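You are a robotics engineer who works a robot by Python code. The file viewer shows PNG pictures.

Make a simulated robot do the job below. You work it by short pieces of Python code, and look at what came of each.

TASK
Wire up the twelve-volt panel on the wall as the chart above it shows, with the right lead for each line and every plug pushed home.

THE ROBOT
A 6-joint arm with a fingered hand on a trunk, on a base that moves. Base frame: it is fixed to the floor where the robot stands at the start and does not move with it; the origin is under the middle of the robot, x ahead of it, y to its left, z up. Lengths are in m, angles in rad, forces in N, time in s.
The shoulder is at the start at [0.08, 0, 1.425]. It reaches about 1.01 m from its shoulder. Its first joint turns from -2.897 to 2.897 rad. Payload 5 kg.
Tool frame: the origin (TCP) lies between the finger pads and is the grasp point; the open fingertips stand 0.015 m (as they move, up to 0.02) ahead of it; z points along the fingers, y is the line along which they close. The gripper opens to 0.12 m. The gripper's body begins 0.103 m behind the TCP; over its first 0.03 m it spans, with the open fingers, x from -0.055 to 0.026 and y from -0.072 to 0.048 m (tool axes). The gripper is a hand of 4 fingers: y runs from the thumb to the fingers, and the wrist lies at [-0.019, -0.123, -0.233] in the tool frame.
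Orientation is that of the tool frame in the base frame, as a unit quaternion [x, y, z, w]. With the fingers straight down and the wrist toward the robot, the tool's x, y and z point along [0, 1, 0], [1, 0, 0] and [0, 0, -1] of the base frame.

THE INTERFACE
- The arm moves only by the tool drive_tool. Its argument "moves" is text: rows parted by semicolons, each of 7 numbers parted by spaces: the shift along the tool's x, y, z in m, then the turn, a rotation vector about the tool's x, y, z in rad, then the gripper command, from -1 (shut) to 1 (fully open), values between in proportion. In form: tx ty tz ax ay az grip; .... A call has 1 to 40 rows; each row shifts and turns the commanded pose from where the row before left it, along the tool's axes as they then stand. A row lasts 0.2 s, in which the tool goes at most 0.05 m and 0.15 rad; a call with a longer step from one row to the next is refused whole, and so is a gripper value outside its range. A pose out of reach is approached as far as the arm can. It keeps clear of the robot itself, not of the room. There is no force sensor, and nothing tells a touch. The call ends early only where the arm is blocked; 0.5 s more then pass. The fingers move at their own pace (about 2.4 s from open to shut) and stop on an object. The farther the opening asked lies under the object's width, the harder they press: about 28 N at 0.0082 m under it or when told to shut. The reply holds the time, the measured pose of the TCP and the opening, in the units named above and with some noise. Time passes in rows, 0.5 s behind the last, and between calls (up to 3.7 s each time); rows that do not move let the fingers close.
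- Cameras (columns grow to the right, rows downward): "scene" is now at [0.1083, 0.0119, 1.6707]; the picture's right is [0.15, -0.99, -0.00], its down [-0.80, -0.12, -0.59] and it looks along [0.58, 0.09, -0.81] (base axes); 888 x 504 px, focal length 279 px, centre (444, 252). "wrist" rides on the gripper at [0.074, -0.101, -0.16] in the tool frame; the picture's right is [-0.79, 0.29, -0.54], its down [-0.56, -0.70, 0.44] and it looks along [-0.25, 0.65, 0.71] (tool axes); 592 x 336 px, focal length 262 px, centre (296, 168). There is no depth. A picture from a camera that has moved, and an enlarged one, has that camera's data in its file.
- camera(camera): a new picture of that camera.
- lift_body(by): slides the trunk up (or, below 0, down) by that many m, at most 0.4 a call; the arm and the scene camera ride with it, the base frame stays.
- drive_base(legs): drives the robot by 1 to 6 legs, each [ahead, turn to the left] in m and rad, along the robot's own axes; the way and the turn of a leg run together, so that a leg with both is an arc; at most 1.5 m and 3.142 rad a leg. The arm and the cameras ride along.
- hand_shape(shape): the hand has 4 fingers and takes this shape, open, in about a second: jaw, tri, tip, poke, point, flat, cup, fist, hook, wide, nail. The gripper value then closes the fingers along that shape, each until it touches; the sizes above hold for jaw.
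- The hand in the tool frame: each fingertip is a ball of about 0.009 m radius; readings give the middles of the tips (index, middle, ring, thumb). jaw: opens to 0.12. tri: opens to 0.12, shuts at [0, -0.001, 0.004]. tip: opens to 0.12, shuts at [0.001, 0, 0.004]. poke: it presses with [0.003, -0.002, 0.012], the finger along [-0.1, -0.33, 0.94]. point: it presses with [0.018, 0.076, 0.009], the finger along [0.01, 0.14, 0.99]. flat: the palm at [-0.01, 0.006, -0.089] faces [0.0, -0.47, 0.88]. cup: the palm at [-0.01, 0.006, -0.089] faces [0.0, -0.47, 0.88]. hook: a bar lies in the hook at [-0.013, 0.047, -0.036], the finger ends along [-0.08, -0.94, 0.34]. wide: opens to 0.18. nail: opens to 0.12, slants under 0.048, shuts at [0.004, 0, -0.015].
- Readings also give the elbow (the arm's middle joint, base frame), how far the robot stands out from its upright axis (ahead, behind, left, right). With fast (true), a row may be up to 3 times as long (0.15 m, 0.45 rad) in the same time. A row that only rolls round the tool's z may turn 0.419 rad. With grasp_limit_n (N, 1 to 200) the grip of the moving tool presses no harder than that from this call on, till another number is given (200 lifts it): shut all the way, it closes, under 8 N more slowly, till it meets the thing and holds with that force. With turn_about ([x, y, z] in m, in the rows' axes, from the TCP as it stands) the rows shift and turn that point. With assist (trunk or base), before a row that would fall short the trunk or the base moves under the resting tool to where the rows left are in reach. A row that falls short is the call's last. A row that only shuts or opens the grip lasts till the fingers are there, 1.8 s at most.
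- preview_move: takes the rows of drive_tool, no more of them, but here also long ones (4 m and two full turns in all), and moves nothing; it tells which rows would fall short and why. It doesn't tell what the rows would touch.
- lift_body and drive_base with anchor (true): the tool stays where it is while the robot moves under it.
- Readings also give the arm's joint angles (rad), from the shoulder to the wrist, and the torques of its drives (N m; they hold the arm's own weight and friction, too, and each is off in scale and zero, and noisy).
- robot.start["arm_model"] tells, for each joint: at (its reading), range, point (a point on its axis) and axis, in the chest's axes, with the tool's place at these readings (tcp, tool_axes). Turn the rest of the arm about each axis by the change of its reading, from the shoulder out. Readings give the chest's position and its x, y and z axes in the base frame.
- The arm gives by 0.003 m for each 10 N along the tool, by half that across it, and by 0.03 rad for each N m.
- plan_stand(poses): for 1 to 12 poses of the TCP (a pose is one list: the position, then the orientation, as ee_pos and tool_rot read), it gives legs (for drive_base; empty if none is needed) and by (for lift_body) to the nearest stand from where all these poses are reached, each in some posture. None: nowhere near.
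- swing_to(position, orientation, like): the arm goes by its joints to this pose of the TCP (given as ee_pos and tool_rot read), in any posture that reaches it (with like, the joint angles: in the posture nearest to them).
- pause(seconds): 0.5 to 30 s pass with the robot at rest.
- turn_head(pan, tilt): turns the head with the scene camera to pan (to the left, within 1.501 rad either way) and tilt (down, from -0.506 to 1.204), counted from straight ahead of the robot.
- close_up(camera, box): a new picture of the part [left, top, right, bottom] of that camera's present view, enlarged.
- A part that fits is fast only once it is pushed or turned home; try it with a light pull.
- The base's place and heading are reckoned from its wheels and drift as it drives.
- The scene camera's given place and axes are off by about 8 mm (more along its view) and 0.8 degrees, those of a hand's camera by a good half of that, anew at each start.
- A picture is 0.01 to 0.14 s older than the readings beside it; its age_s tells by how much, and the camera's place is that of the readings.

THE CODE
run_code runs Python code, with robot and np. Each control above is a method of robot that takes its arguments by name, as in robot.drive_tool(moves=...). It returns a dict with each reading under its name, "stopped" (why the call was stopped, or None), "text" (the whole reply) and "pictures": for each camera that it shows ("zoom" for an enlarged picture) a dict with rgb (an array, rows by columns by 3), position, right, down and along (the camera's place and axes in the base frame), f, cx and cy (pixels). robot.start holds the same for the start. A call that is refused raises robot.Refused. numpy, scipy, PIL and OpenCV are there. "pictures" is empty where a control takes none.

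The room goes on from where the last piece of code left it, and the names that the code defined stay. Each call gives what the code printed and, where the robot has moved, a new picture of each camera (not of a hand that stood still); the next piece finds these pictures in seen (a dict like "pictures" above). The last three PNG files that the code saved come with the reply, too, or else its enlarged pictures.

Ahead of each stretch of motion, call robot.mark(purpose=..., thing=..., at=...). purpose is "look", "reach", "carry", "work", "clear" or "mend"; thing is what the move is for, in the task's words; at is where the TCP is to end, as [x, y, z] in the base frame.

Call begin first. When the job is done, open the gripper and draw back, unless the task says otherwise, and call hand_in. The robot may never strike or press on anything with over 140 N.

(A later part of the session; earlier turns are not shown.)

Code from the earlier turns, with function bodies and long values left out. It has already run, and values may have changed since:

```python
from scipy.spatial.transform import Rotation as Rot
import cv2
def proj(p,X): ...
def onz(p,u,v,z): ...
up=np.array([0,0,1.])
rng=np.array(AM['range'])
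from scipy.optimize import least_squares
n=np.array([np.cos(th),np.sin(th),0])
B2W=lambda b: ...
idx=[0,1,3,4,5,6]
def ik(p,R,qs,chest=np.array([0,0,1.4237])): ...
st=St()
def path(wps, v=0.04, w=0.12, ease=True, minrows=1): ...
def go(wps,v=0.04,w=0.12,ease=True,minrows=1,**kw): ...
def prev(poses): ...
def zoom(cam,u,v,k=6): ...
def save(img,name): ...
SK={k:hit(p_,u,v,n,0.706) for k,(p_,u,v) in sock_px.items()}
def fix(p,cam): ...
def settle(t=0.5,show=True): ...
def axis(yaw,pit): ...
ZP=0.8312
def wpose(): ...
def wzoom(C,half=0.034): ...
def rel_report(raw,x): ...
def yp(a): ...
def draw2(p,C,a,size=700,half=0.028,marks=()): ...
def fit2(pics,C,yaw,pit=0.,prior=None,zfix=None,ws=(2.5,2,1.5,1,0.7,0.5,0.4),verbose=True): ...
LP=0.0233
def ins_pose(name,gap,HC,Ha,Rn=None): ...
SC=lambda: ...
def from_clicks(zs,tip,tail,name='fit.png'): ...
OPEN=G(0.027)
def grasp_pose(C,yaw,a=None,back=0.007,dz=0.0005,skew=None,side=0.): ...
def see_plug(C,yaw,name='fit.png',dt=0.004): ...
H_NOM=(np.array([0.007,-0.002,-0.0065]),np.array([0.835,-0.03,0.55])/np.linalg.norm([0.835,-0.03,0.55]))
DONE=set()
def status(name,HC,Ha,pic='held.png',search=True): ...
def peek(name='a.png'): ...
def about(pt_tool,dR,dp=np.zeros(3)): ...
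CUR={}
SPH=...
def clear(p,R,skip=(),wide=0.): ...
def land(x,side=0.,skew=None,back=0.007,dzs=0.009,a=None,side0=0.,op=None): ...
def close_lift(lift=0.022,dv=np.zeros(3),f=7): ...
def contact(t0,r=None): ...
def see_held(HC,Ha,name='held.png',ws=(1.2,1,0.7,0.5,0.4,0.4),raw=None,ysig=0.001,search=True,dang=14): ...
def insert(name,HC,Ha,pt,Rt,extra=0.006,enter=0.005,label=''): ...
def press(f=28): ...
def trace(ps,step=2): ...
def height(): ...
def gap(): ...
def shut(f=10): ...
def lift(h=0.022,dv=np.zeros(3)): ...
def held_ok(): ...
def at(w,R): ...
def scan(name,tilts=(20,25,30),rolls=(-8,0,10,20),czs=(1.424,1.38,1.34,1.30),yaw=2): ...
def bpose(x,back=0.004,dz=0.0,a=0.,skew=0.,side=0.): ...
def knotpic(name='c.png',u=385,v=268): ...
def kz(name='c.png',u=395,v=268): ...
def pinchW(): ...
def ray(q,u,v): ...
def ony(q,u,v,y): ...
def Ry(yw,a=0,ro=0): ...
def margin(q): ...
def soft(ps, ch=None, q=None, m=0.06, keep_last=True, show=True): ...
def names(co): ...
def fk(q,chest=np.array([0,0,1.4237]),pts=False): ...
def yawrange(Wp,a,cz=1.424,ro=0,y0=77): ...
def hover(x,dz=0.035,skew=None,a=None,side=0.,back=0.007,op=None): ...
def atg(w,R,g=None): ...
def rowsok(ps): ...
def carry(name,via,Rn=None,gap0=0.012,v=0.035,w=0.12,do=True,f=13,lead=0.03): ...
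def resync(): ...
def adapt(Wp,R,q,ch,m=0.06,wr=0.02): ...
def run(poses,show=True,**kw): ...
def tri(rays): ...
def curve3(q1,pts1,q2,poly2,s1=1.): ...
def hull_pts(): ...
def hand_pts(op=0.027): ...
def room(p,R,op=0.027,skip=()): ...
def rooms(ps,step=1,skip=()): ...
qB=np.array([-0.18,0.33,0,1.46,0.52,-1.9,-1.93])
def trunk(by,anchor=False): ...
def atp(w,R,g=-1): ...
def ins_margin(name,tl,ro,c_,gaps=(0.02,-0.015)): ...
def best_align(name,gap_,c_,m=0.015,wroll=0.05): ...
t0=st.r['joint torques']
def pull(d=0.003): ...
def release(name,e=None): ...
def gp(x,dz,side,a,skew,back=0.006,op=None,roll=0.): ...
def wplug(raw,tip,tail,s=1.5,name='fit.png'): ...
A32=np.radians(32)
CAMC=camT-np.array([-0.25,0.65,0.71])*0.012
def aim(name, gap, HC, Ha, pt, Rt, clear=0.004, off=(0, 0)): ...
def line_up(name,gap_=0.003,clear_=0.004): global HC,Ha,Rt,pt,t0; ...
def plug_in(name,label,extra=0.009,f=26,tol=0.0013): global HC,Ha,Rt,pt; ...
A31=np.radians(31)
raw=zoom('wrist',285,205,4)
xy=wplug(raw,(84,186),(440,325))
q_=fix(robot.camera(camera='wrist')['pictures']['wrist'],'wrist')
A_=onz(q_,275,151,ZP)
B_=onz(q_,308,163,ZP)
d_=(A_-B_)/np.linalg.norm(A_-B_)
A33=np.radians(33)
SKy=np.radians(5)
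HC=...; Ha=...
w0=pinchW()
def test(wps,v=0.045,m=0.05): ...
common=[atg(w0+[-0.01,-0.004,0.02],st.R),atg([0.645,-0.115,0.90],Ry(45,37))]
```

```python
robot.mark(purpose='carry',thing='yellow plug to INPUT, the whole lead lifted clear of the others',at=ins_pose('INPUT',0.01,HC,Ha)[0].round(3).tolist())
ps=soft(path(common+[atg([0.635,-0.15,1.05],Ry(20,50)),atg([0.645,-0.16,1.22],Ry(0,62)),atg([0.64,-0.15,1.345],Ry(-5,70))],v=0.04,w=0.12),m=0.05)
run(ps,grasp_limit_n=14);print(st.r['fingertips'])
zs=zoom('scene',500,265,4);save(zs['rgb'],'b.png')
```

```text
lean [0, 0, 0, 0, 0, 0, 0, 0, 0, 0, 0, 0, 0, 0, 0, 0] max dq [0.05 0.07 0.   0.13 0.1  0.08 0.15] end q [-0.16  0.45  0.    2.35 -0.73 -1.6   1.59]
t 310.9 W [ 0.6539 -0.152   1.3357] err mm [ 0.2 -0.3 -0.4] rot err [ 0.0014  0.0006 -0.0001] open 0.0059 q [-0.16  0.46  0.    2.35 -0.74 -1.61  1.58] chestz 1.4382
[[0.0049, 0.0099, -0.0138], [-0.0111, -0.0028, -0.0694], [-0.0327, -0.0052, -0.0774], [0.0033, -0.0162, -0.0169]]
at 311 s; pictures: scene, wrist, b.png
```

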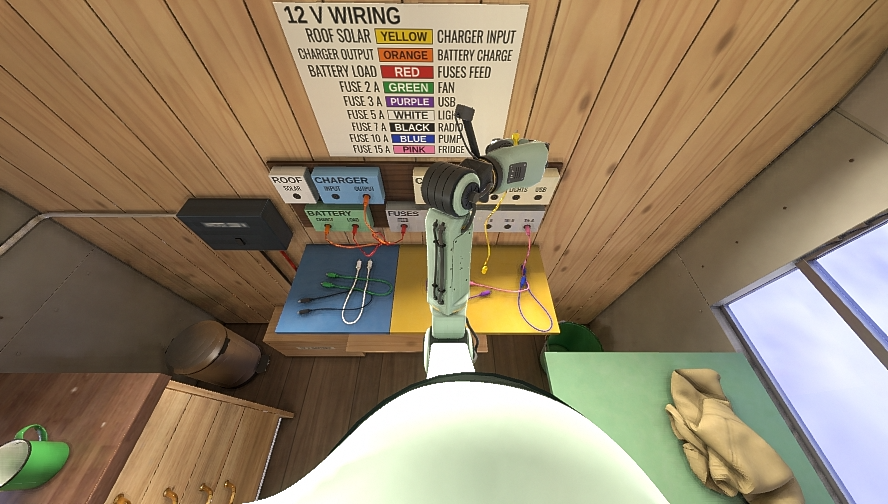

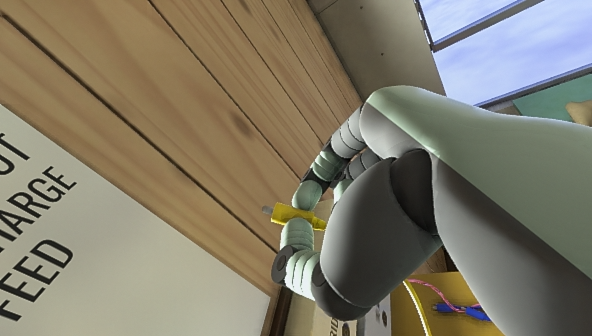

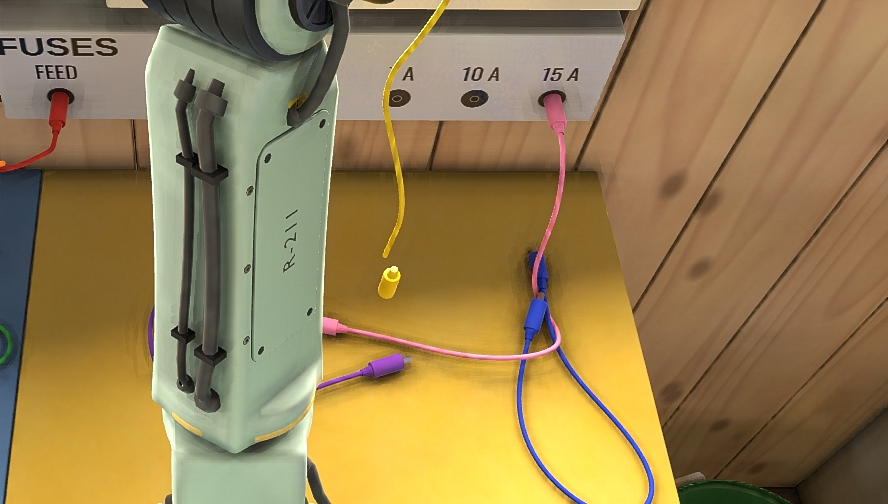

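```python
zs=zoom('scene',487,258,6);save(cv2.resize(zs['rgb'][100:420,300:600],None,fx=3,fy=3,interpolation=cv2.INTER_CUBIC),'b.png')
raw=zoom('wrist',430,300,5);save(cv2.resize(raw['rgb'],None,fx=1.5,fy=1.5),'a.png')
HC,Ha=see_held(HC,Ha,None)
```

```text
W [ 0.6465 -0.1482  1.3457] yaw -4.2 pit 40.1 n [(48, 26)] med 0.26 sd [0.6 0.4 0.4] [1.1 1.3] dr -0.11
HC [ 5.8 -2.9 -8.4] tilt 29.9 skew -0.8 pin [26.  -3.3  3.2] ym -3.5 s -5.7 cam clear 18
at 315 s; pictures: b.png, a.png
```

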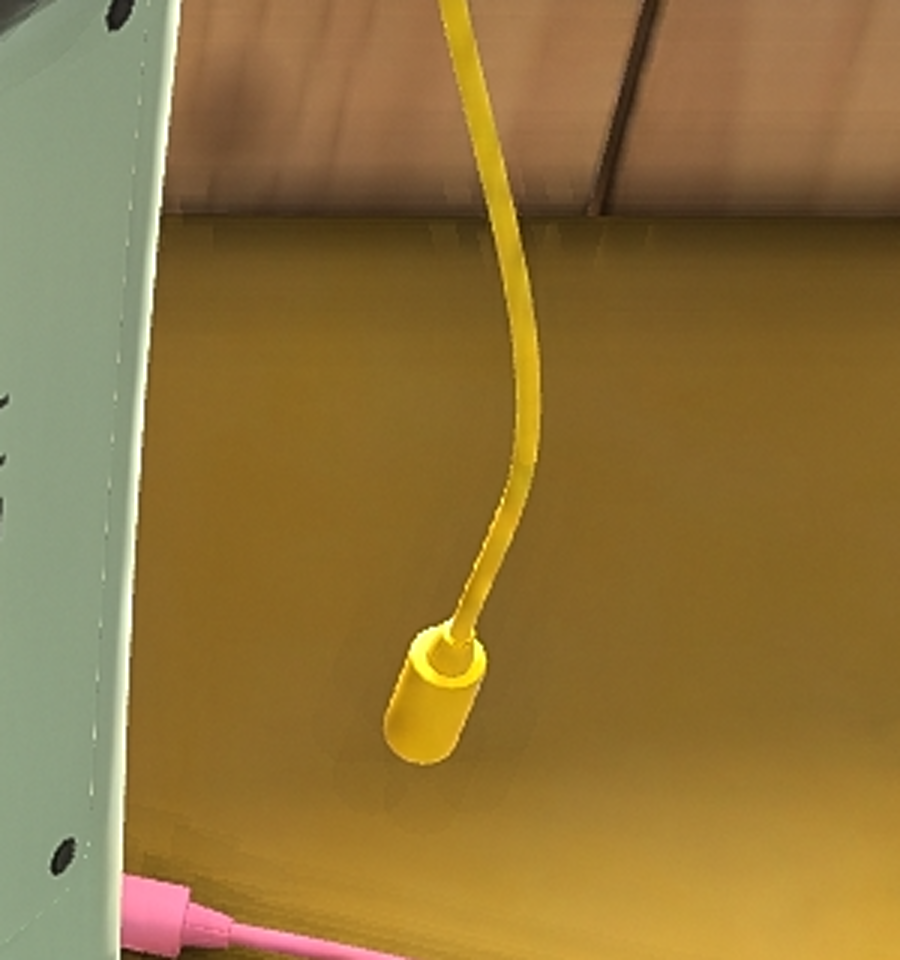

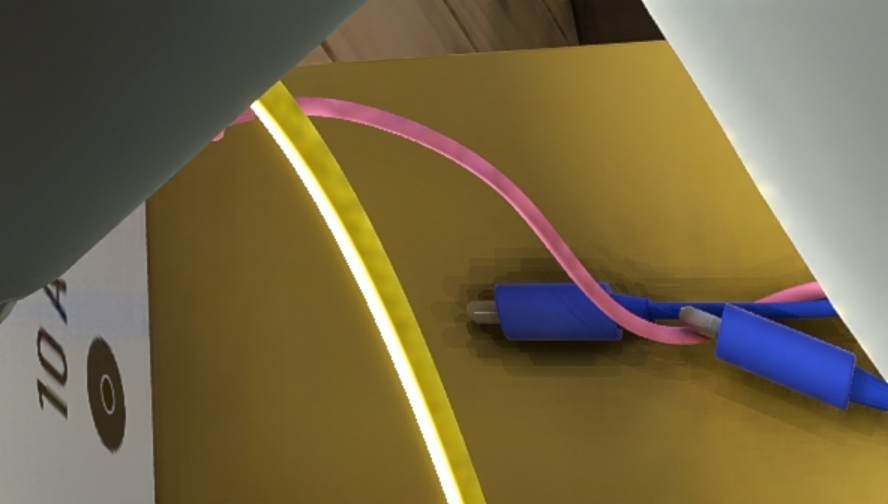

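```python
wps=[atg([0.585,-0.07,1.36],Ry(-10,70)),atg([0.56,0.05,1.36],Ry(-12,70)),atg([0.53,0.14,1.335],Ry(-12,70))]
ps=soft(path(wps,v=0.026,w=0.1),m=0.05);rooms(ps);print(len(ps))
run(ps);settle(1.0,False)
zs=zoom('scene',385,275,3);save(zs['rgb'],'b.png')
```

```text
lean [0, 0, 0, 0, 0, 0, 0, 0, 0, 0, 0, 0, 0, 0, 0] max dq [0.08 0.01 0.   0.03 0.09 0.04 0.04] end q [-1.02  0.5   0.    2.18 -1.61 -1.9   1.83]
clearances (mm,row) {}
15
t 320.3 W [0.5427 0.1382 1.3256] err mm [-0.7  1.6 -0.5] rot err [ 0.0014 -0.0023  0.0027] open 0.0047 q [-1.02  0.5   0.    2.18 -1.61 -1.9   1.84] chestz 1.4382
at 321 s; pictures: scene, wrist, b.png
```

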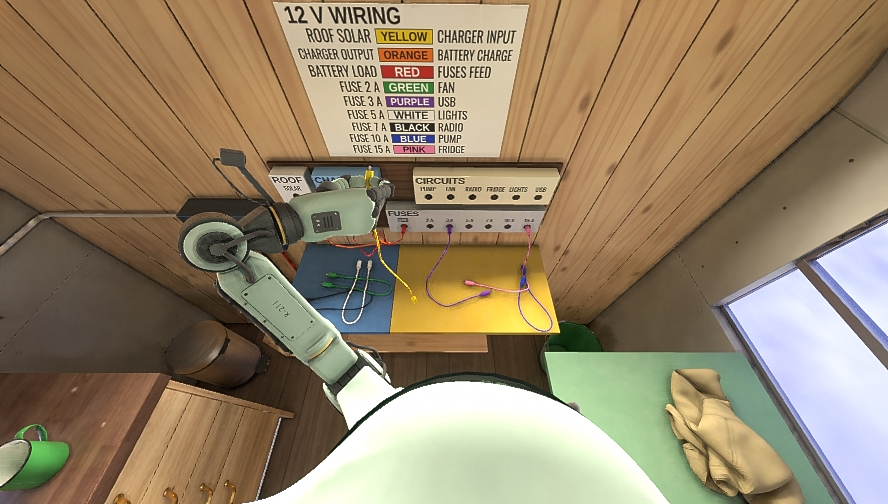

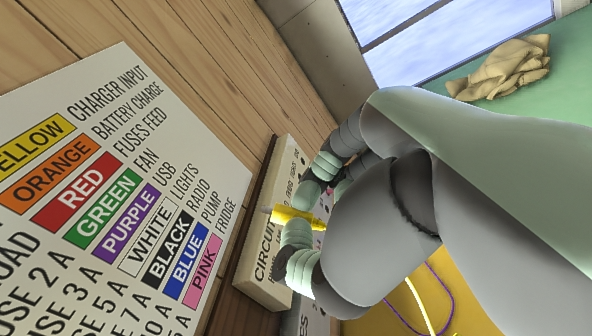

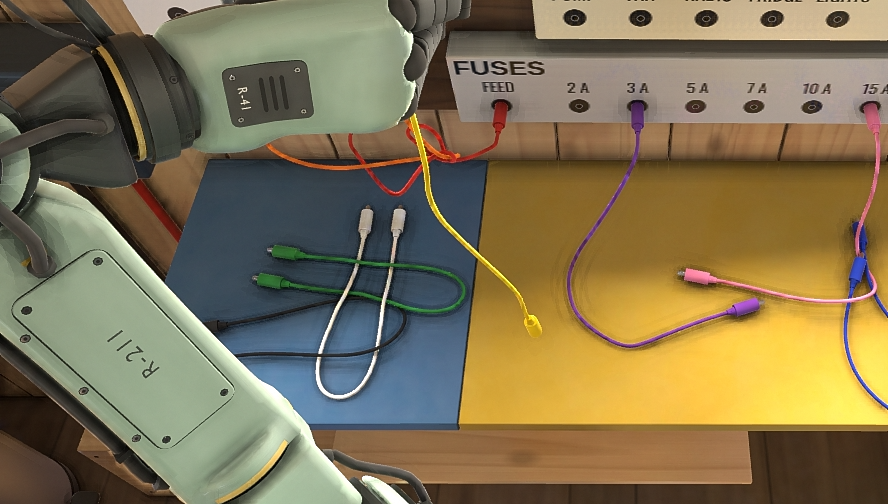

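```python
zs=zoom('scene',405,290,6);save(zs['rgb'],'b.png')
sc=SC();print([B2W(onz(sc,414,299,z_)).round(3) for z_ in (0.84,0.86,0.88)])
```

```text
[array([0.533, 0.097, 0.84 ]), array([0.523, 0.095, 0.86 ]), array([0.514, 0.092, 0.88 ])]
at 325 s; pictures: b.png
```

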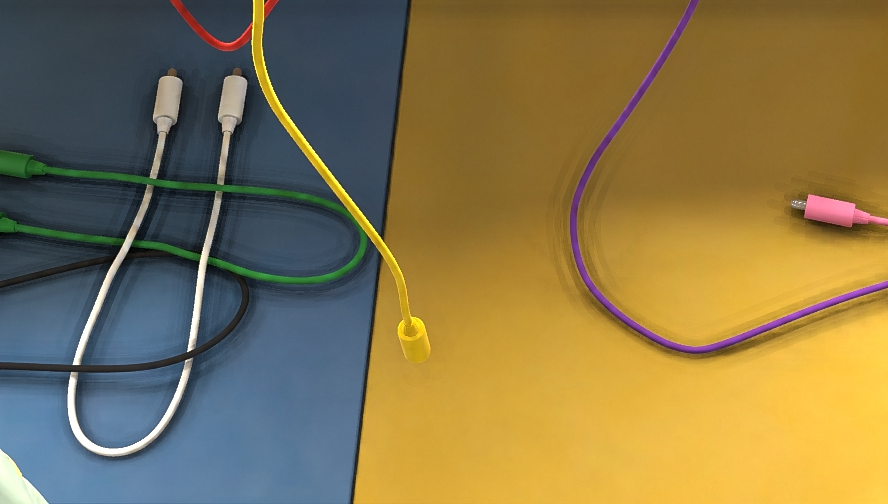

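```python
c_=np.array(st.r['chest position'])
print([(tl,[ins_margin('INPUT',tl,ro,c_) for ro in (-15,-5,5)]) for tl in (25,28,31)])
ps=carry('INPUT',[atg([0.525,0.17,1.305],Ry(-10,70)),atg([0.575,0.178,1.27],Ry(-8,68)),atg([0.635,0.20,1.205],Ry(-4,58)),atg([0.65,0.275,1.14],Ry(0,42,-8))],Rn=Ry(0,30,-12),do=False,v=0.025,lead=0.015,gap0=0.014);rooms(ps)
run(ps);settle(0.5,False);print(st.r['fingertips'])
HC,Ha,pt,Rt=status('INPUT',HC,Ha)
zs=zoom('scene',385,290,5);save(zs['rgb'],'b.png')
```

```text
[(25, [-0.02, -0.04, -0.05]), (28, [0.01, 0.0, -0.02]), (31, [0.03, 0.02, 0.02])]
lean [0, 0, 0, 0, 0, 0, 0, 0, 0, 0, 0, 0, 0, 0, 2, 3, 1] max dq [0.04 0.08 0.   0.17 0.06 0.03 0.05] end q [-0.95  0.87  0.    1.   -1.06 -1.97  2.11]
clearances (mm,row) {}
t 330.1 W [0.686  0.3106 1.1043] err mm [ 0.1  2.  -2.1] rot err [-0.004   0.0044 -0.0002] open 0.004 q [-0.95  0.9   0.    0.95 -1.04 -1.98  2.12] chestz 1.4382
[[0.005, 0.0095, -0.0139], [-0.0111, -0.0028, -0.0694], [-0.0327, -0.0052, -0.0774], [0.0042, -0.0163, -0.0164]]
sockets [('INPUT', np.float64(1.9))] shift [-0.3 -1.5  0.5] vs cmd [-0.5  1.2  0.1]
W [0.6872 0.3173 1.1161] yaw 0.7 pit 5.4 n [(49, 26)] med 0.40 sd [0.2 0.5 0.6] [1.1 1.1] dr -0.20
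HC [ 6.8 -3.7 -8.9] tilt 24.4 skew -0.3 pin [28.  -3.8  0.8] ym -3.8 s -5.9 cam clear 4
PIN vs INPUT fwd/left/up mm [-13.9   2.3   3. ] yaw 0.7 pitch 5.3
at 331 s; pictures: scene, wrist, held.png, b.png
```

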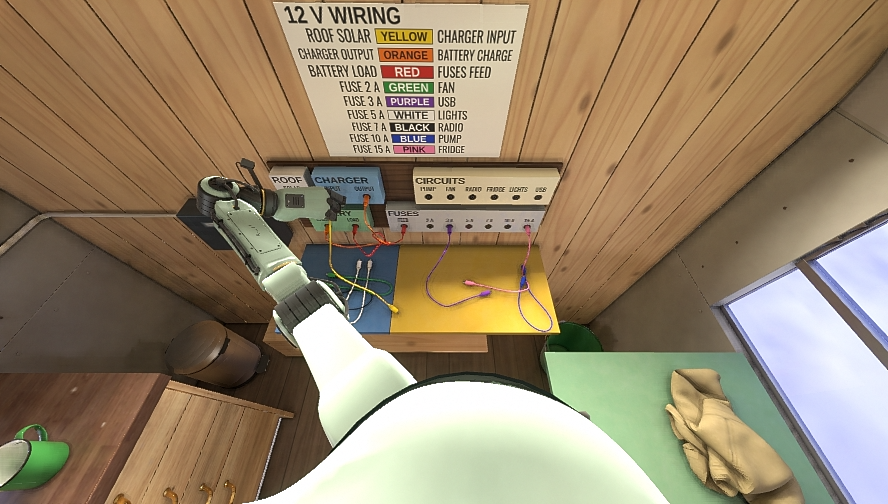

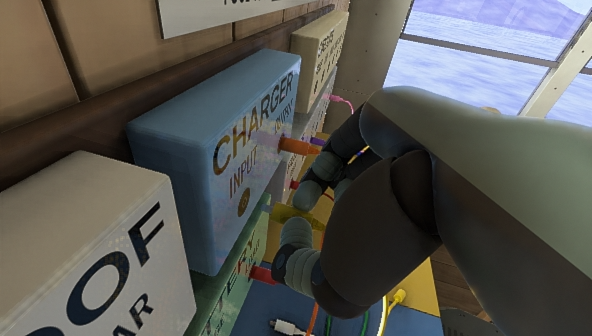

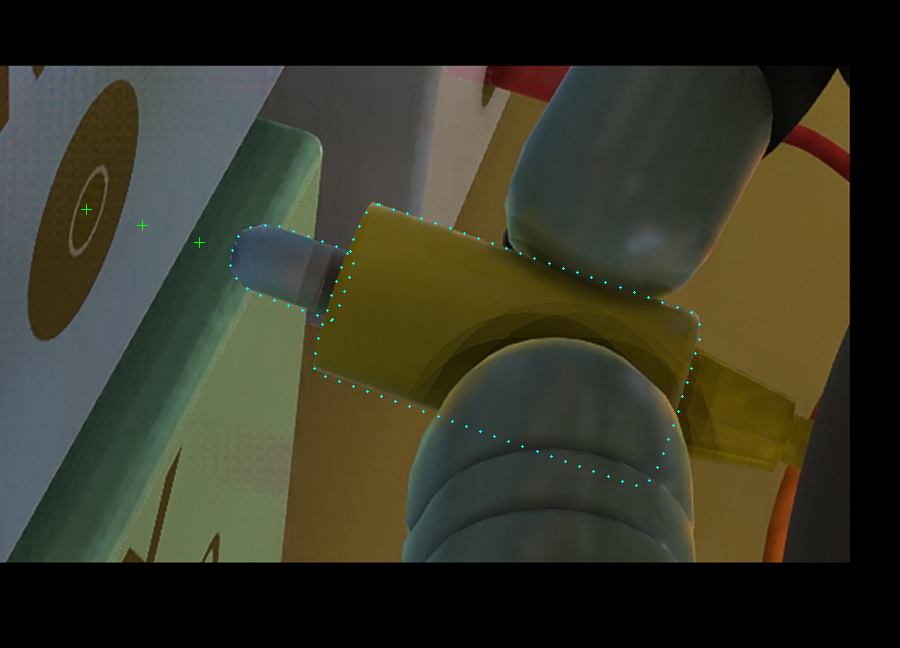

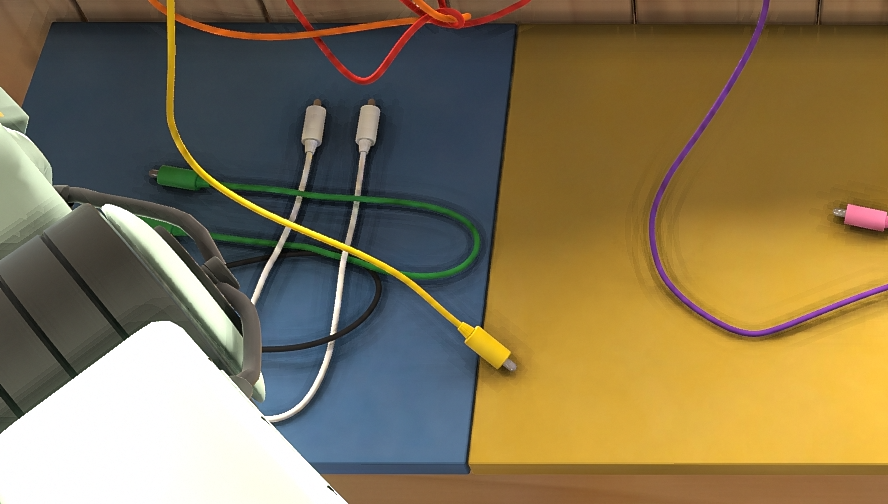

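```python
def best_align(name,gap_,m=0.02,wroll=0.35):
    qn=np.array(st.r['joint angles']);c_=np.array(st.r['chest position']);pf,Rf=fk(qn,c_)
    dR=Rf.T@Rt;dp=Rf.T@(pt-pf);tip=HC+Ha*LP
    def pose(x):
        q_=np.zeros(7);q_[idx]=x;p_,R_=fk(q_,c_);return p_+R_@dp,R_@dR
    def f(x):
        p_,R_=pose(x);return np.r_[(p_+R_@tip-SK[name]+n*gap_)*100,np.cross(R_@Ha,n),wroll*Rot.from_matrix(R_@Rt.T).as_rotvec()]
    lo=rng[idx,0]+m;hi=rng[idx,1]-m;lo[3-1]=0.25;s=least_squares(f,np.clip(qn[idx],lo+1e-4,hi-1e-4),bounds=(lo,hi));p_,R_=pose(s.x)
    print('joint-limited: yaw/pitch left',np.degrees(yp(R_@Ha)).round(1),s.x.round(2))
    return st.p+(p_-pt),R_@Rt.T@st.R
def line_up(name,gap_=0.003,clear_=0.004):
    global HC,Ha,pt,Rt,t0
    p,R=aim(name,gap_,HC,Ha,pt,Rt,clear=clear_);qn=np.array(st.r['joint angles']);c_=np.array(st.r['chest position'])
    bad=False
    for d in (0,0.02):
        q_,e=ik(p+n*d,R,qn,c_);bad|=(e>5e-4 or margin(q_)<0.018 or q_[3]<0.2)
    if bad: p,R=best_align(name,gap_)
    go([(p,R,-1)],v=0.004,w=0.05,ease=False,show=False);settle(0.5,False);t0=st.r['joint torques']
    HC,Ha,pt,Rt=status(name,HC,Ha,search=False)
    e=B2W(pt+Rt@(HC+Ha*LP)-SK[name]);st.mis=np.degrees(np.arccos(Rt@Ha@n));return np.hypot(e[1],e[2])
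ok=plug_in('INPUT','yellow')
```

```text
left over misalignment 0.0 deg
joint-limited: yaw/pitch left [0.1 0.6] [-0.92  0.96  0.84 -0.99 -1.98  2.11]
sockets [('INPUT', np.float64(0.1))] shift [-0.4 -0.1 -0.1] vs cmd [-0.6  0.4 -0.1]
W [0.6981 0.3129 1.1154] yaw -0.2 pit 0.2 n [(49, 26)] med 0.37 sd [0.2 0.5 0.6] [1.1 1.1] dr -0.21
HC [ 6.7 -3.6 -8.8] tilt 25.0 skew -0.0 pin [27.9 -3.6  1. ] ym -3.8 s -5.9 cam clear 6
PIN vs INPUT fwd/left/up mm [-3.2 -1.  -0.4] yaw -0.2 pitch 0.2
entered [ 4.2  1.  -0.1] [-1.3  1.3  1.9]
W [0.7049 0.3121 1.1153] yaw 2.4 pit -1.5 n [(48, 17)] med 0.53 sd [0.2 0.6 0.7] [1.6 1.7] dr -0.16
HC [ 5.1 -2.3 -7.1] tilt 26.1 skew -3.0 pin [26.  -3.5  3.1] ym -2.9 s -5.3 cam clear 4
pin now [ 3.6 -0.7 -1.2] angle 2.9
pressed [15.3  0.3  3. ] [-6.9  1.6  1.2] [0.0055, 0.0099, -0.0141] [0.0008, -0.0151, -0.0171]
at 335 s; pictures: scene, wrist, held.png, b.png, a.png
```

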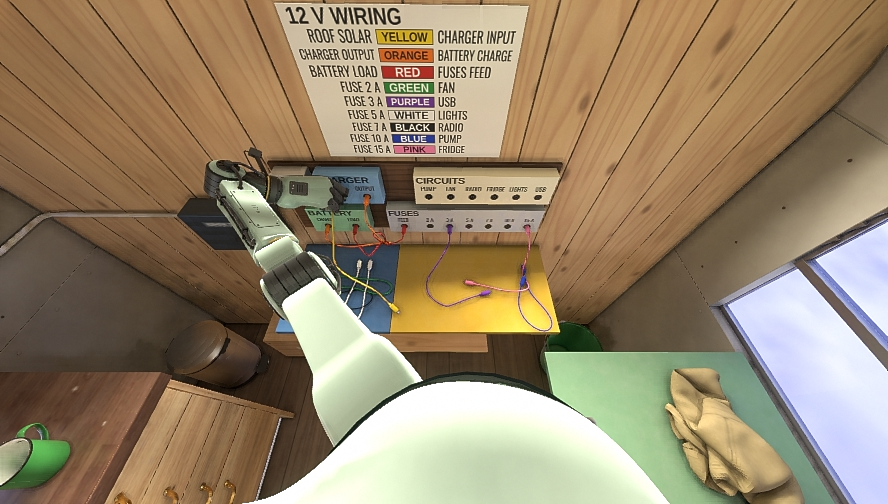

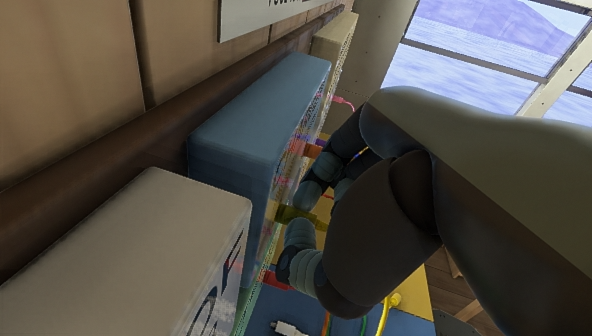

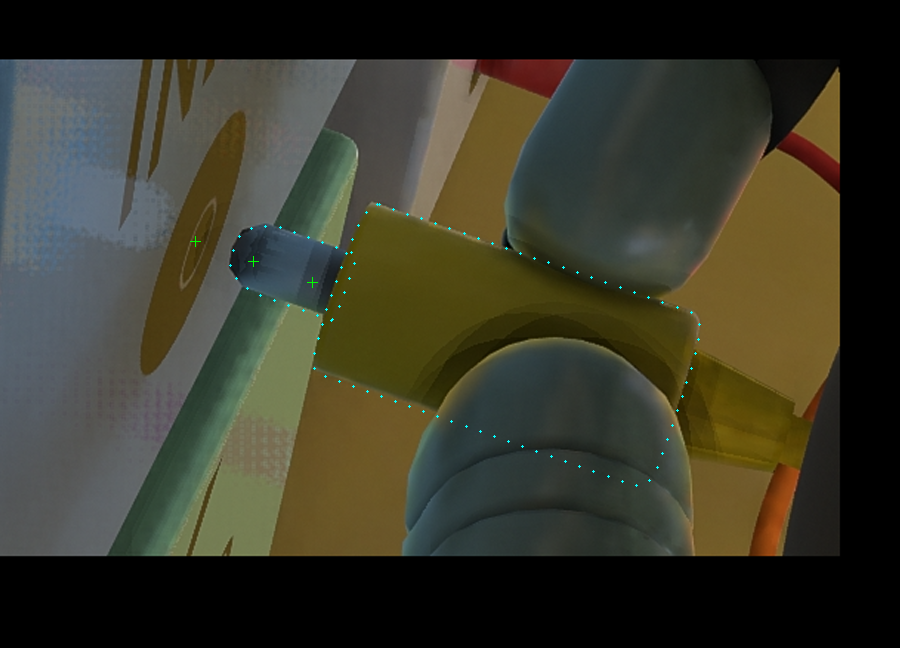

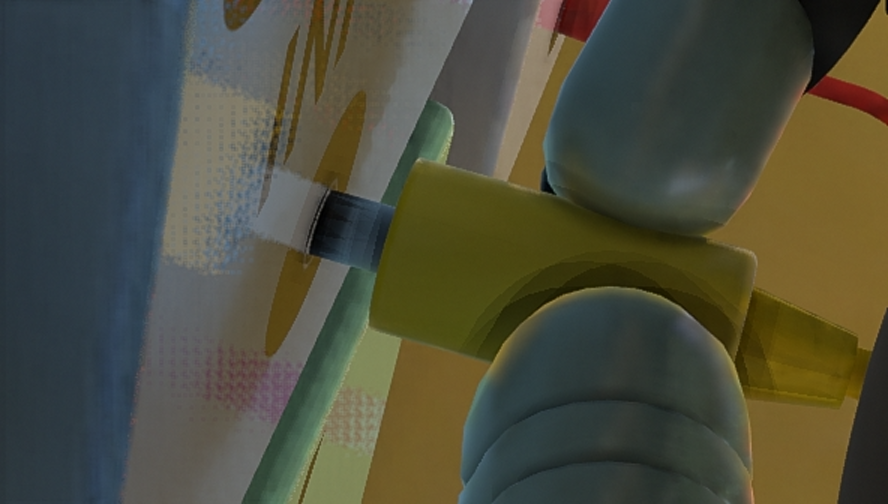

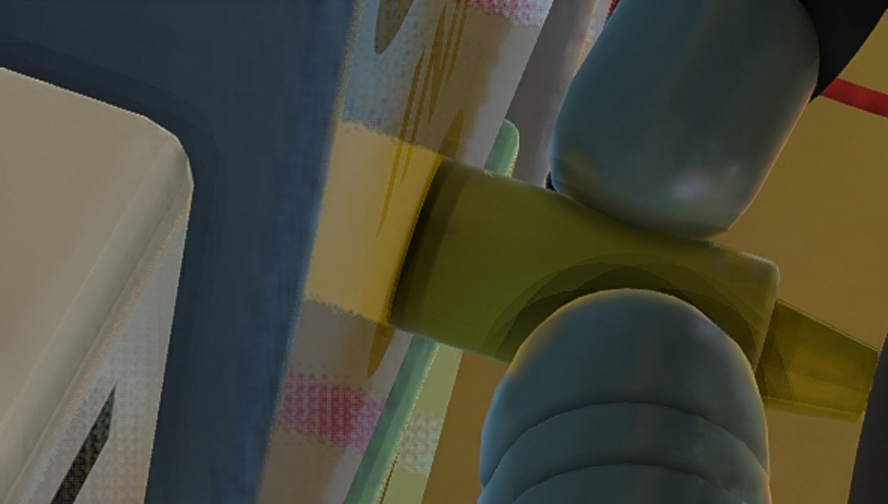

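```python
pull(0.0035);DONE.add('INPUT');release('INPUT');peek('a.png')
zs=zoom('scene',385,290,5);xy=from_clicks(zs,(514,368),(461,325),'fit.png');CUR['yellow2']=xy;CUR.pop('yellow1',None)
c_=np.array(st.r['chest position'])
for sk in (0,-8,-16):
    o=[]
    for tl in (12,18,24,30):
        for dz in (0.0,0.022):
            p_,R_=grasp_pose(xy[:3],xy[3],a=np.radians(tl),skew=np.radians(sk),back=0.006,dz=dz);q_,e=ik(p_,R_,qB,c_);o.append((tl,dz,round(e*1000),round(float(margin(q_)),2),room(p_,R_)))
    print('  skew',sk,o)
```

```text
pull [-3.2 -1.3  2.3] [ 2.9  1.1 -0.8]
W [0.5047 0.1622 0.8281] yaw -131.0 pit -0.0 n [(61, 12)] med 0.25 sd [0.2 0.3 0. ] [0.9 0.1] dr -0.05
  skew 0 [(12, 0.0, 0, 0.05, {'FEED': 9}), (12, 0.022, 4, 0.0, {}), (18, 0.0, 0, 0.07, {'fuses': 15, 'FEED': -1}), (18, 0.022, 2, 0.0, {'fuses': 15, 'FEED': 17}), (24, 0.0, 0, 0.18, {'fuses': 1, 'FEED': -4}), (24, 0.022, 0, 0.03, {'fuses': 1, 'charger': 22, 'FEED': 11}), (30, 0.0, 14, 0.17, {'fuses': -10, 'battery': 17, 'FEED': 0}), (30, 0.022, 5, 0.17, {'fuses': -10, 'battery': 17, 'charger': 23, 'FEED': 10})]
  skew -8 [(12, 0.0, 0, 0.08, {'FEED': 14}), (12, 0.022, 0, 0.01, {}), (18, 0.0, 0, 0.09, {'fuses': 18, 'FEED': -4}), (18, 0.022, 0, 0.01, {'fuses': 18, 'FEED': 14}), (24, 0.0, 0, 0.14, {'fuses': 3, 'FEED': -18}), (24, 0.022, 0, 0.03, {'fuses': 3, 'FEED': 1}), (30, 0.0, 10, 0.17, {'fuses': -12, 'FEED': -22}), (30, 0.022, 1, 0.17, {'fuses': -12, 'charger': 25, 'FEED': -7})]
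  skew -16 [(12, 0.0, 0, 0.11, {'FEED': 24}), (12, 0.022, 0, 0.05, {}), (18, 0.0, 0, 0.11, {'fuses': 24, 'FEED': 2}), (18, 0.022, 0, 0.04, {'fuses': 24, 'FEED': 19}), (24, 0.0, 0, 0.14, {'fuses': 7, 'FEED': -18}), (24, 0.022, 0, 0.05, {'fuses': 7, 'FEED': 1}), (30, 0.0, 5, 0.17, {'fuses': -9, 'FEED': -37}), (30, 0.022, 0, 0.11, {'fuses': -9, 'FEED': -16})]
at 338 s; pictures: scene, wrist, b.png, a.png, fit.png
```

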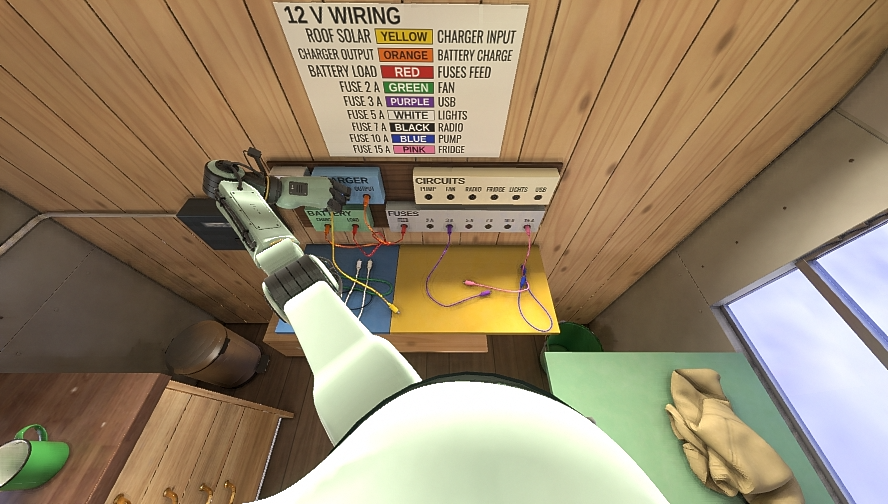

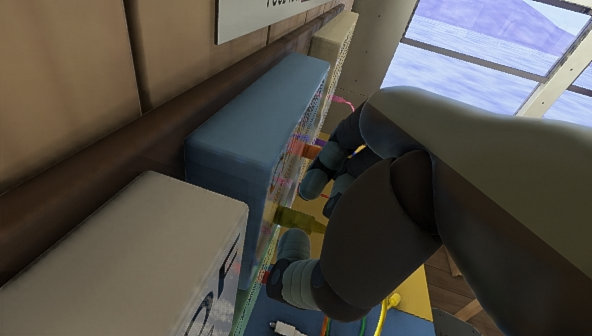

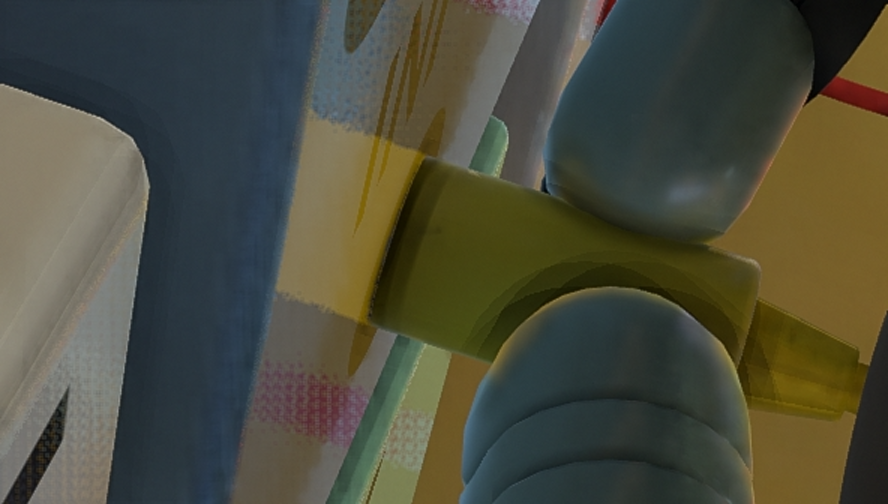

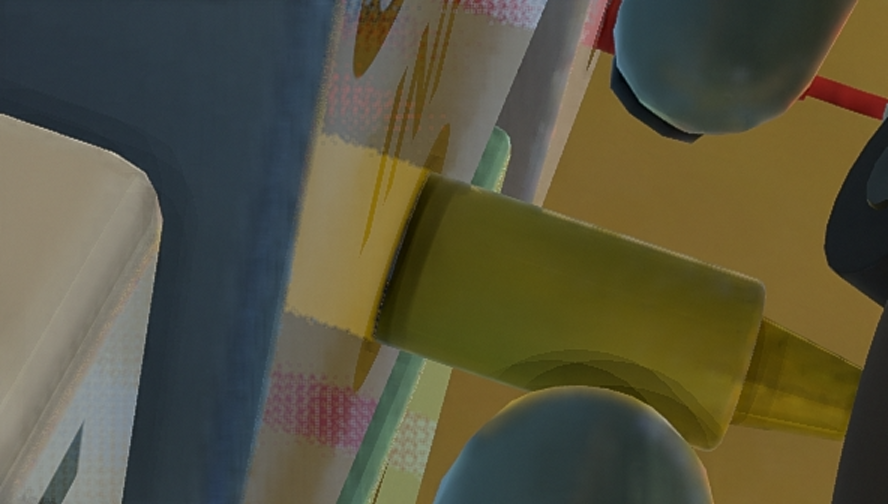

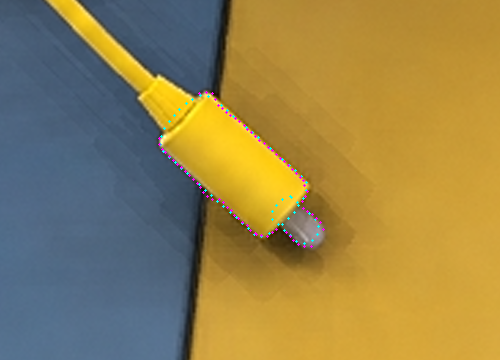

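```python
A12=np.radians(12);SKy=np.radians(-17)
w0=pinchW();h=hover(xy,0.022,a=np.radians(11),back=0.005,skew=np.radians(-20))
wps=[atg(w0+[-0.022,0,0.028],st.R),atg([0.60,0.29,1.14],Ry(8,42,-3)),atg([0.535,0.22,1.05],Ry(50,30)),atg([0.505,0.16,0.93],Ry(120,10)),atg([0.498,0.156,0.875],Ry(180,8)),h]
ps=soft(path(wps,v=0.04,w=0.125),m=0.025);rooms(ps);print(rowsok(ps),prev(ps))
```

```text
lean [1, 5, 4, 1, 0, 0, 0, 0, 0, 0, 0, 0, 0, 0, 0, 0, 0, 0, 0, 0, 0, 0, 0, 0, 0, 0, 0, 0, 0, 0, 0, 0, 0, 0, 0, 0, 0, 0] max dq [0.06 0.12 0.   0.24 0.11 0.07 0.15] end q [-0.34  0.45  0.    1.15  0.59 -1.93 -1.71]
clearances (mm,row) {'charger': (17, 0), 'INPUT': (7, 0)}
True every row is in reach
fingertips at the last pose, as now bent (base frame): [[0.464, 0.26, 0.849], [0.498, 0.251, 0.887], [0.519, 0.263, 0.893], [0.493, 0.223, 0.851]]
at 338 s; pictures: scene, wrist
```

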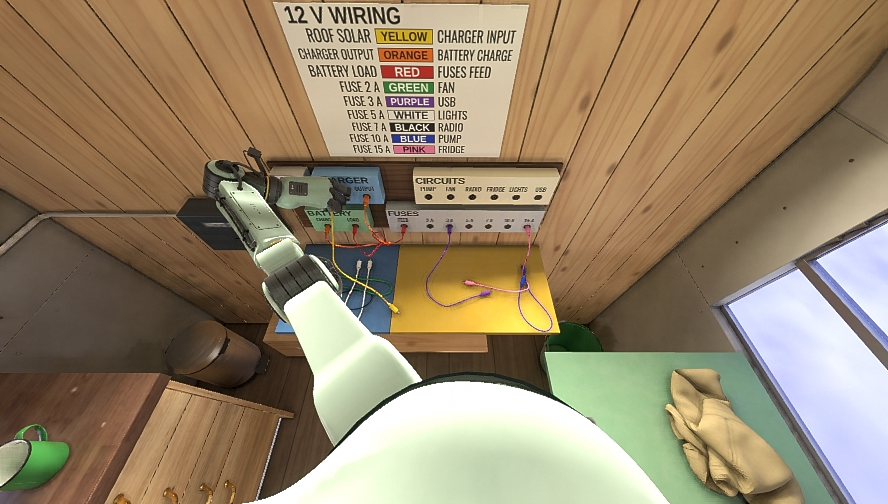

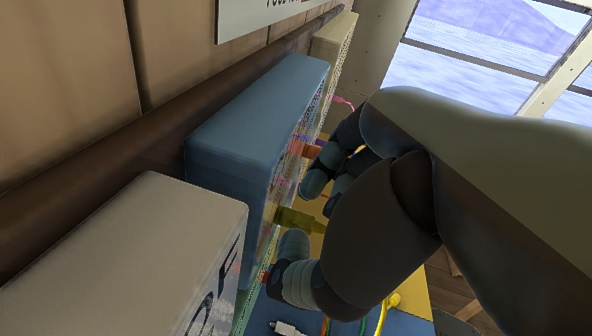

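```python
robot.mark(purpose='reach',thing='second yellow plug for SOLAR',at=grasp_pose(xy[:3],xy[3],a=A12,back=0.005,skew=SKy)[0].round(3).tolist())
run(ps)
xy,raw=see_plug(xy[:3],xy[3],'fit.png',dt=0.008);rel_report(raw,xy);height()
```

```text
t 346.4 W [0.5088 0.1662 0.8351] err mm [ 0.7 -0.5  1.4] rot err [ 0.0065 -0.0023  0.001 ] open 0.0276 q [-0.34  0.45  0.    1.14  0.6  -1.93 -1.71] chestz 1.4369
W [0.501  0.1639 0.8281] yaw -116.5 pit -0.0 n [(73, 18)] med 0.29 sd [0.1 0.1 0. ] [0.4 0.1] dr 0.03
tip 0 fwd/left/up mm [-17.1 -17.3  20.3]
tip 3 fwd/left/up mm [ 8.2 23.  23.2]
pinch height over plug axis 22.2 [-3.03, 22.65, -0.89, 10.52, 0.94, -0.85, -0.2]
at 346 s; pictures: scene, wrist, fit.png
```

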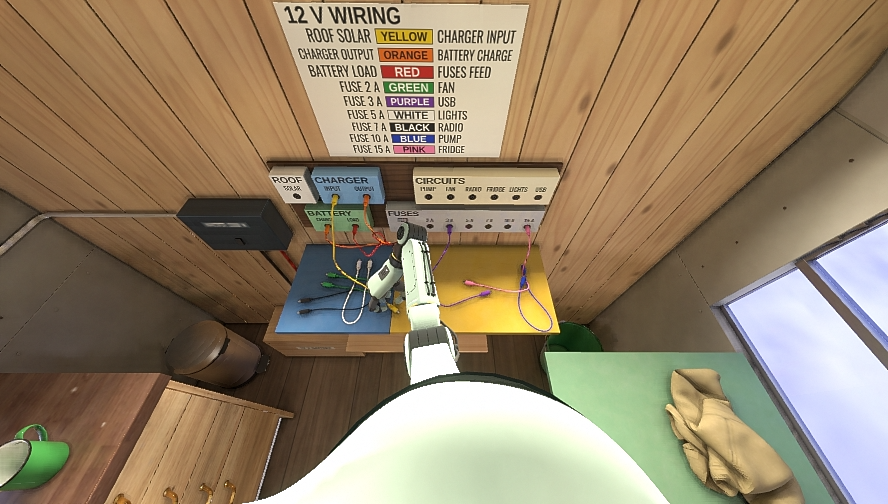

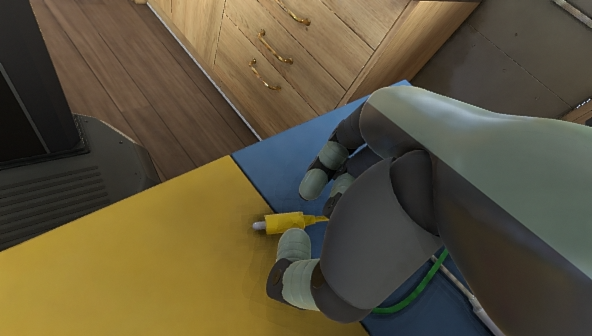

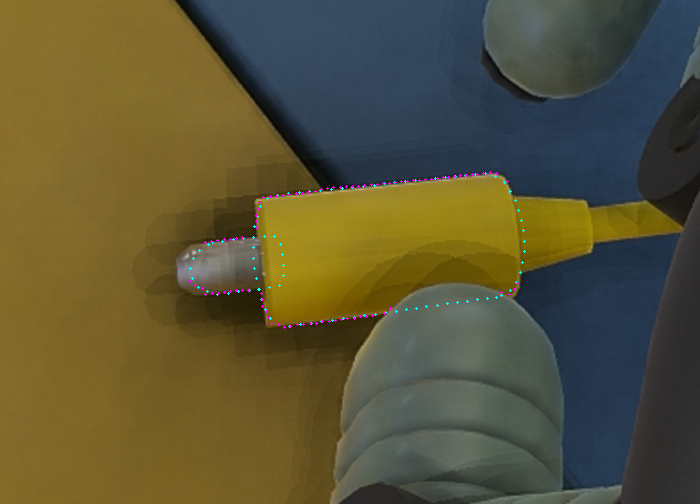

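```python
zs=zoom('scene',*proj(SC(),xy[:3]),6);ps_=fix(zs,'scene');pw_=fix(raw,'wrist')
x2=fit2([pw_],xy[:3]+up*0.002,xy[3]-0.15,-0.15,ws=(1.5,1,0.7,0.5,0.4))
save(draw2(pw_,x2[:3],axis(x2[3],x2[4]),700,0.04),'a.png');save(draw2(ps_,x2[:3],axis(x2[3],x2[4]),600,0.06),'b.png')
```

```text
W [0.5013 0.1619 0.8312] yaw -122.3 pit -14.7 n [(76, 28)] med 0.18 sd [0.2 0.6 1. ] [1.2 2.8] dr -0.03
at 346 s; pictures: a.png, b.png
```

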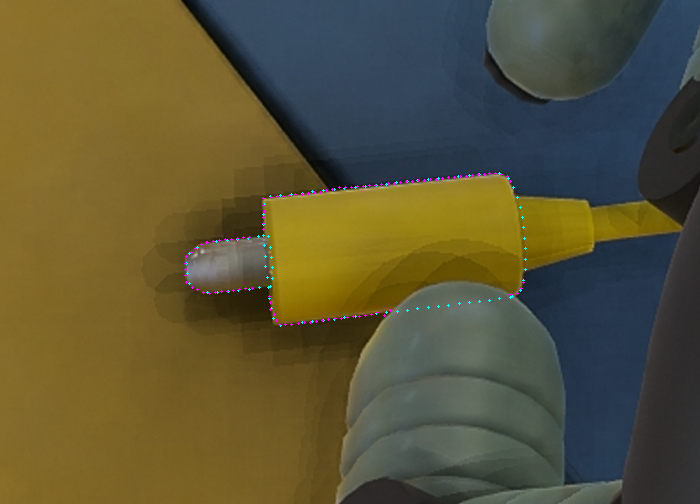

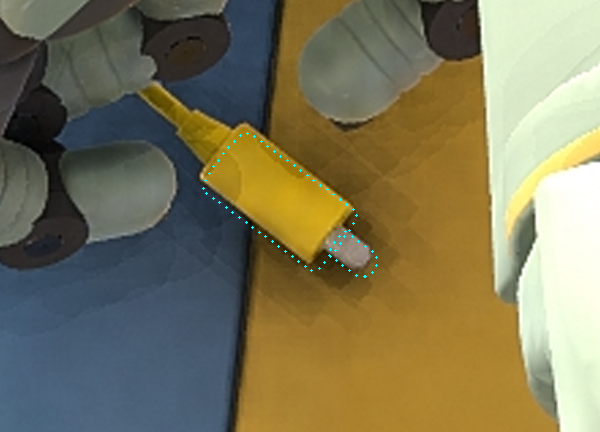

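```python
x2=fit2([pw_,ps_],x2[:3],x2[3],x2[4],ws=(1.5,1,0.7,0.5,0.4))
xy=np.r_[x2[:3],x2[3]];zc=x2[2]-np.sin(x2[4])*0.005
yh=216;SKy=np.radians(yh-np.degrees(x2[3])%360);dz_=zc-x2[2]+0.002
tg=gp(xy,dz_,0,np.radians(14),SKy,back=0.005);q_,e=ik(tg[0],tg[1],np.array(st.r['joint angles']),np.array(st.r['chest position']));print(np.degrees(SKy),e,margin(q_),room(tg[0],tg[1]))
go([gp(xy,dz_+0.009,0,np.radians(12),SKy-0.08,back=0.005),tg],v=0.008,ease=False);height()
x3=fit2([fix(wzoom(xy[:3]),'wrist')],x2[:3],x2[3],x2[4],ws=(2.5,2,1.5,1,0.7,0.5))
p_,R_=wpose();print('plug in tool',((x3[:3]-p_)@R_*1000).round(1),(axis(x3[3],x3[4])@R_).round(2))
peek('a.png');
```

```text
W [0.5014 0.1613 0.832 ] yaw -122.7 pit -15.8 n [(77, 27), (55, 13)] med 0.24 sd [0.1 0.1 0.2] [0.5 1.3] dr -0.06
-21.307516268608964 1.4252438673964143e-10 0.062251311934285125 {'FEED': 21}
t 347.5 W [0.5054 0.1671 0.8191] err mm [1.9 1.4 0.1] rot err [-0.0017  0.0022  0.0011] open 0.0276 q [-0.37  0.52  0.    0.98  0.53 -1.94 -1.82] chestz 1.4369
pinch height over plug axis 9.7 [-2.45, 22.91, -1.18, 10.86, 0.89, -1.08, -0.2]
W [0.5031 0.1621 0.8326] yaw -123.3 pit -7.3 n [(88, 27)] med 0.21 sd [0.3 0.5 0.9] [1.3 2.7] dr -0.02
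plug in tool [  3.5  -3.4 -10.8] [ 0.87 -0.35  0.35]
at 347 s; pictures: scene, wrist, a.png
```

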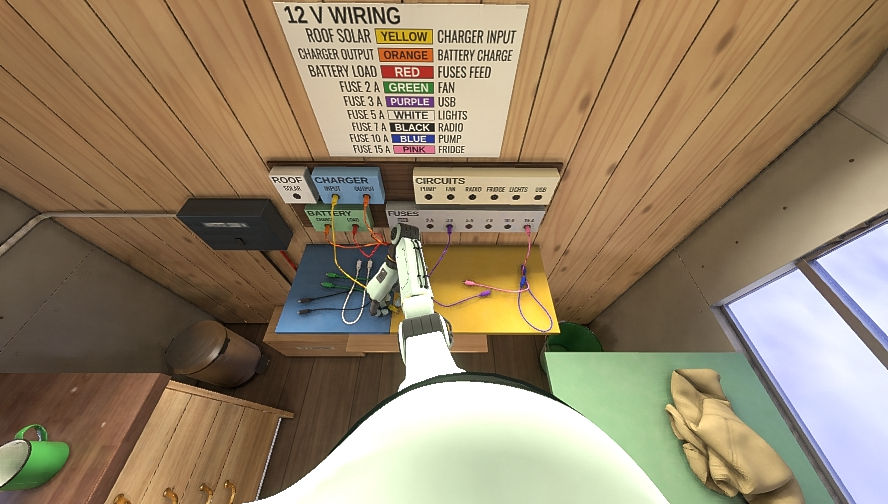

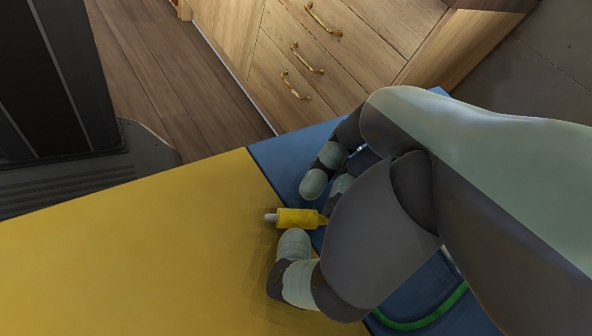

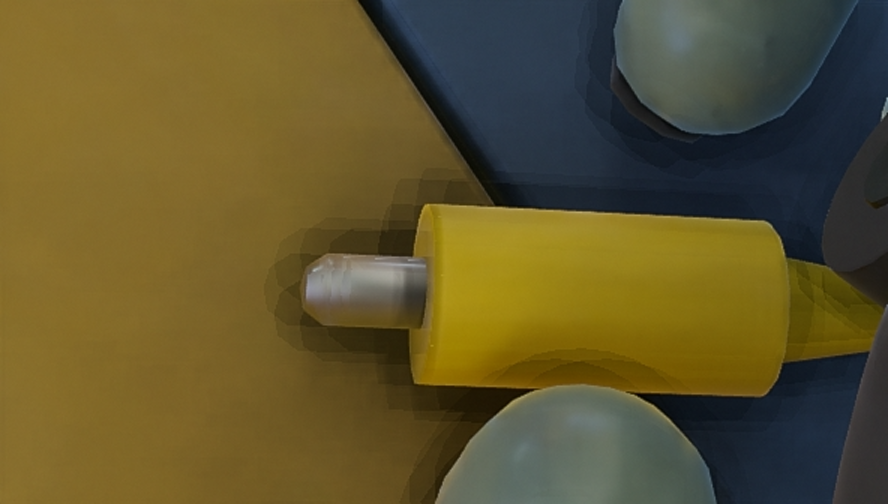

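```python
go([(st.p-up*0.0055-axis(np.radians(228),0)*0.003,st.R,OPEN)],v=0.005,ease=False)
if height()<5 and shut(8):
    HC,Ha=see_held(np.array([0.007,-0.003,-0.011]),np.array([np.cos(0.3),-0.1,np.sin(0.3)]),'held.png')
```

```text
t 348.3 W [0.5061 0.1677 0.8147] err mm [ 0.6 -0.3  1.2] rot err [0.0007 0.0007 0.001 ] open 0.0276 q [-0.37  0.53  0.    0.94  0.53 -1.92 -1.83] chestz 1.4369
pinch height over plug axis 3.1 [-3.1, 24.16, -1.02, 10.52, 0.89, -0.85, -0.29]
shut 1.3 s, tips apart 28.8
W [0.5058 0.1633 0.8298] yaw -128.9 pit -5.3 n [(48, 26)] med 0.25 sd [0.3 0.4 0.7] [1.  1.8] dr -0.11
HC [  4.6  -4.1 -14.6] tilt 19.6 skew -15.1 pin [ 25.8 -10.2  -7. ] ym -3.7 s -2.3 cam clear -37
at 350 s; pictures: scene, wrist, held.png
```

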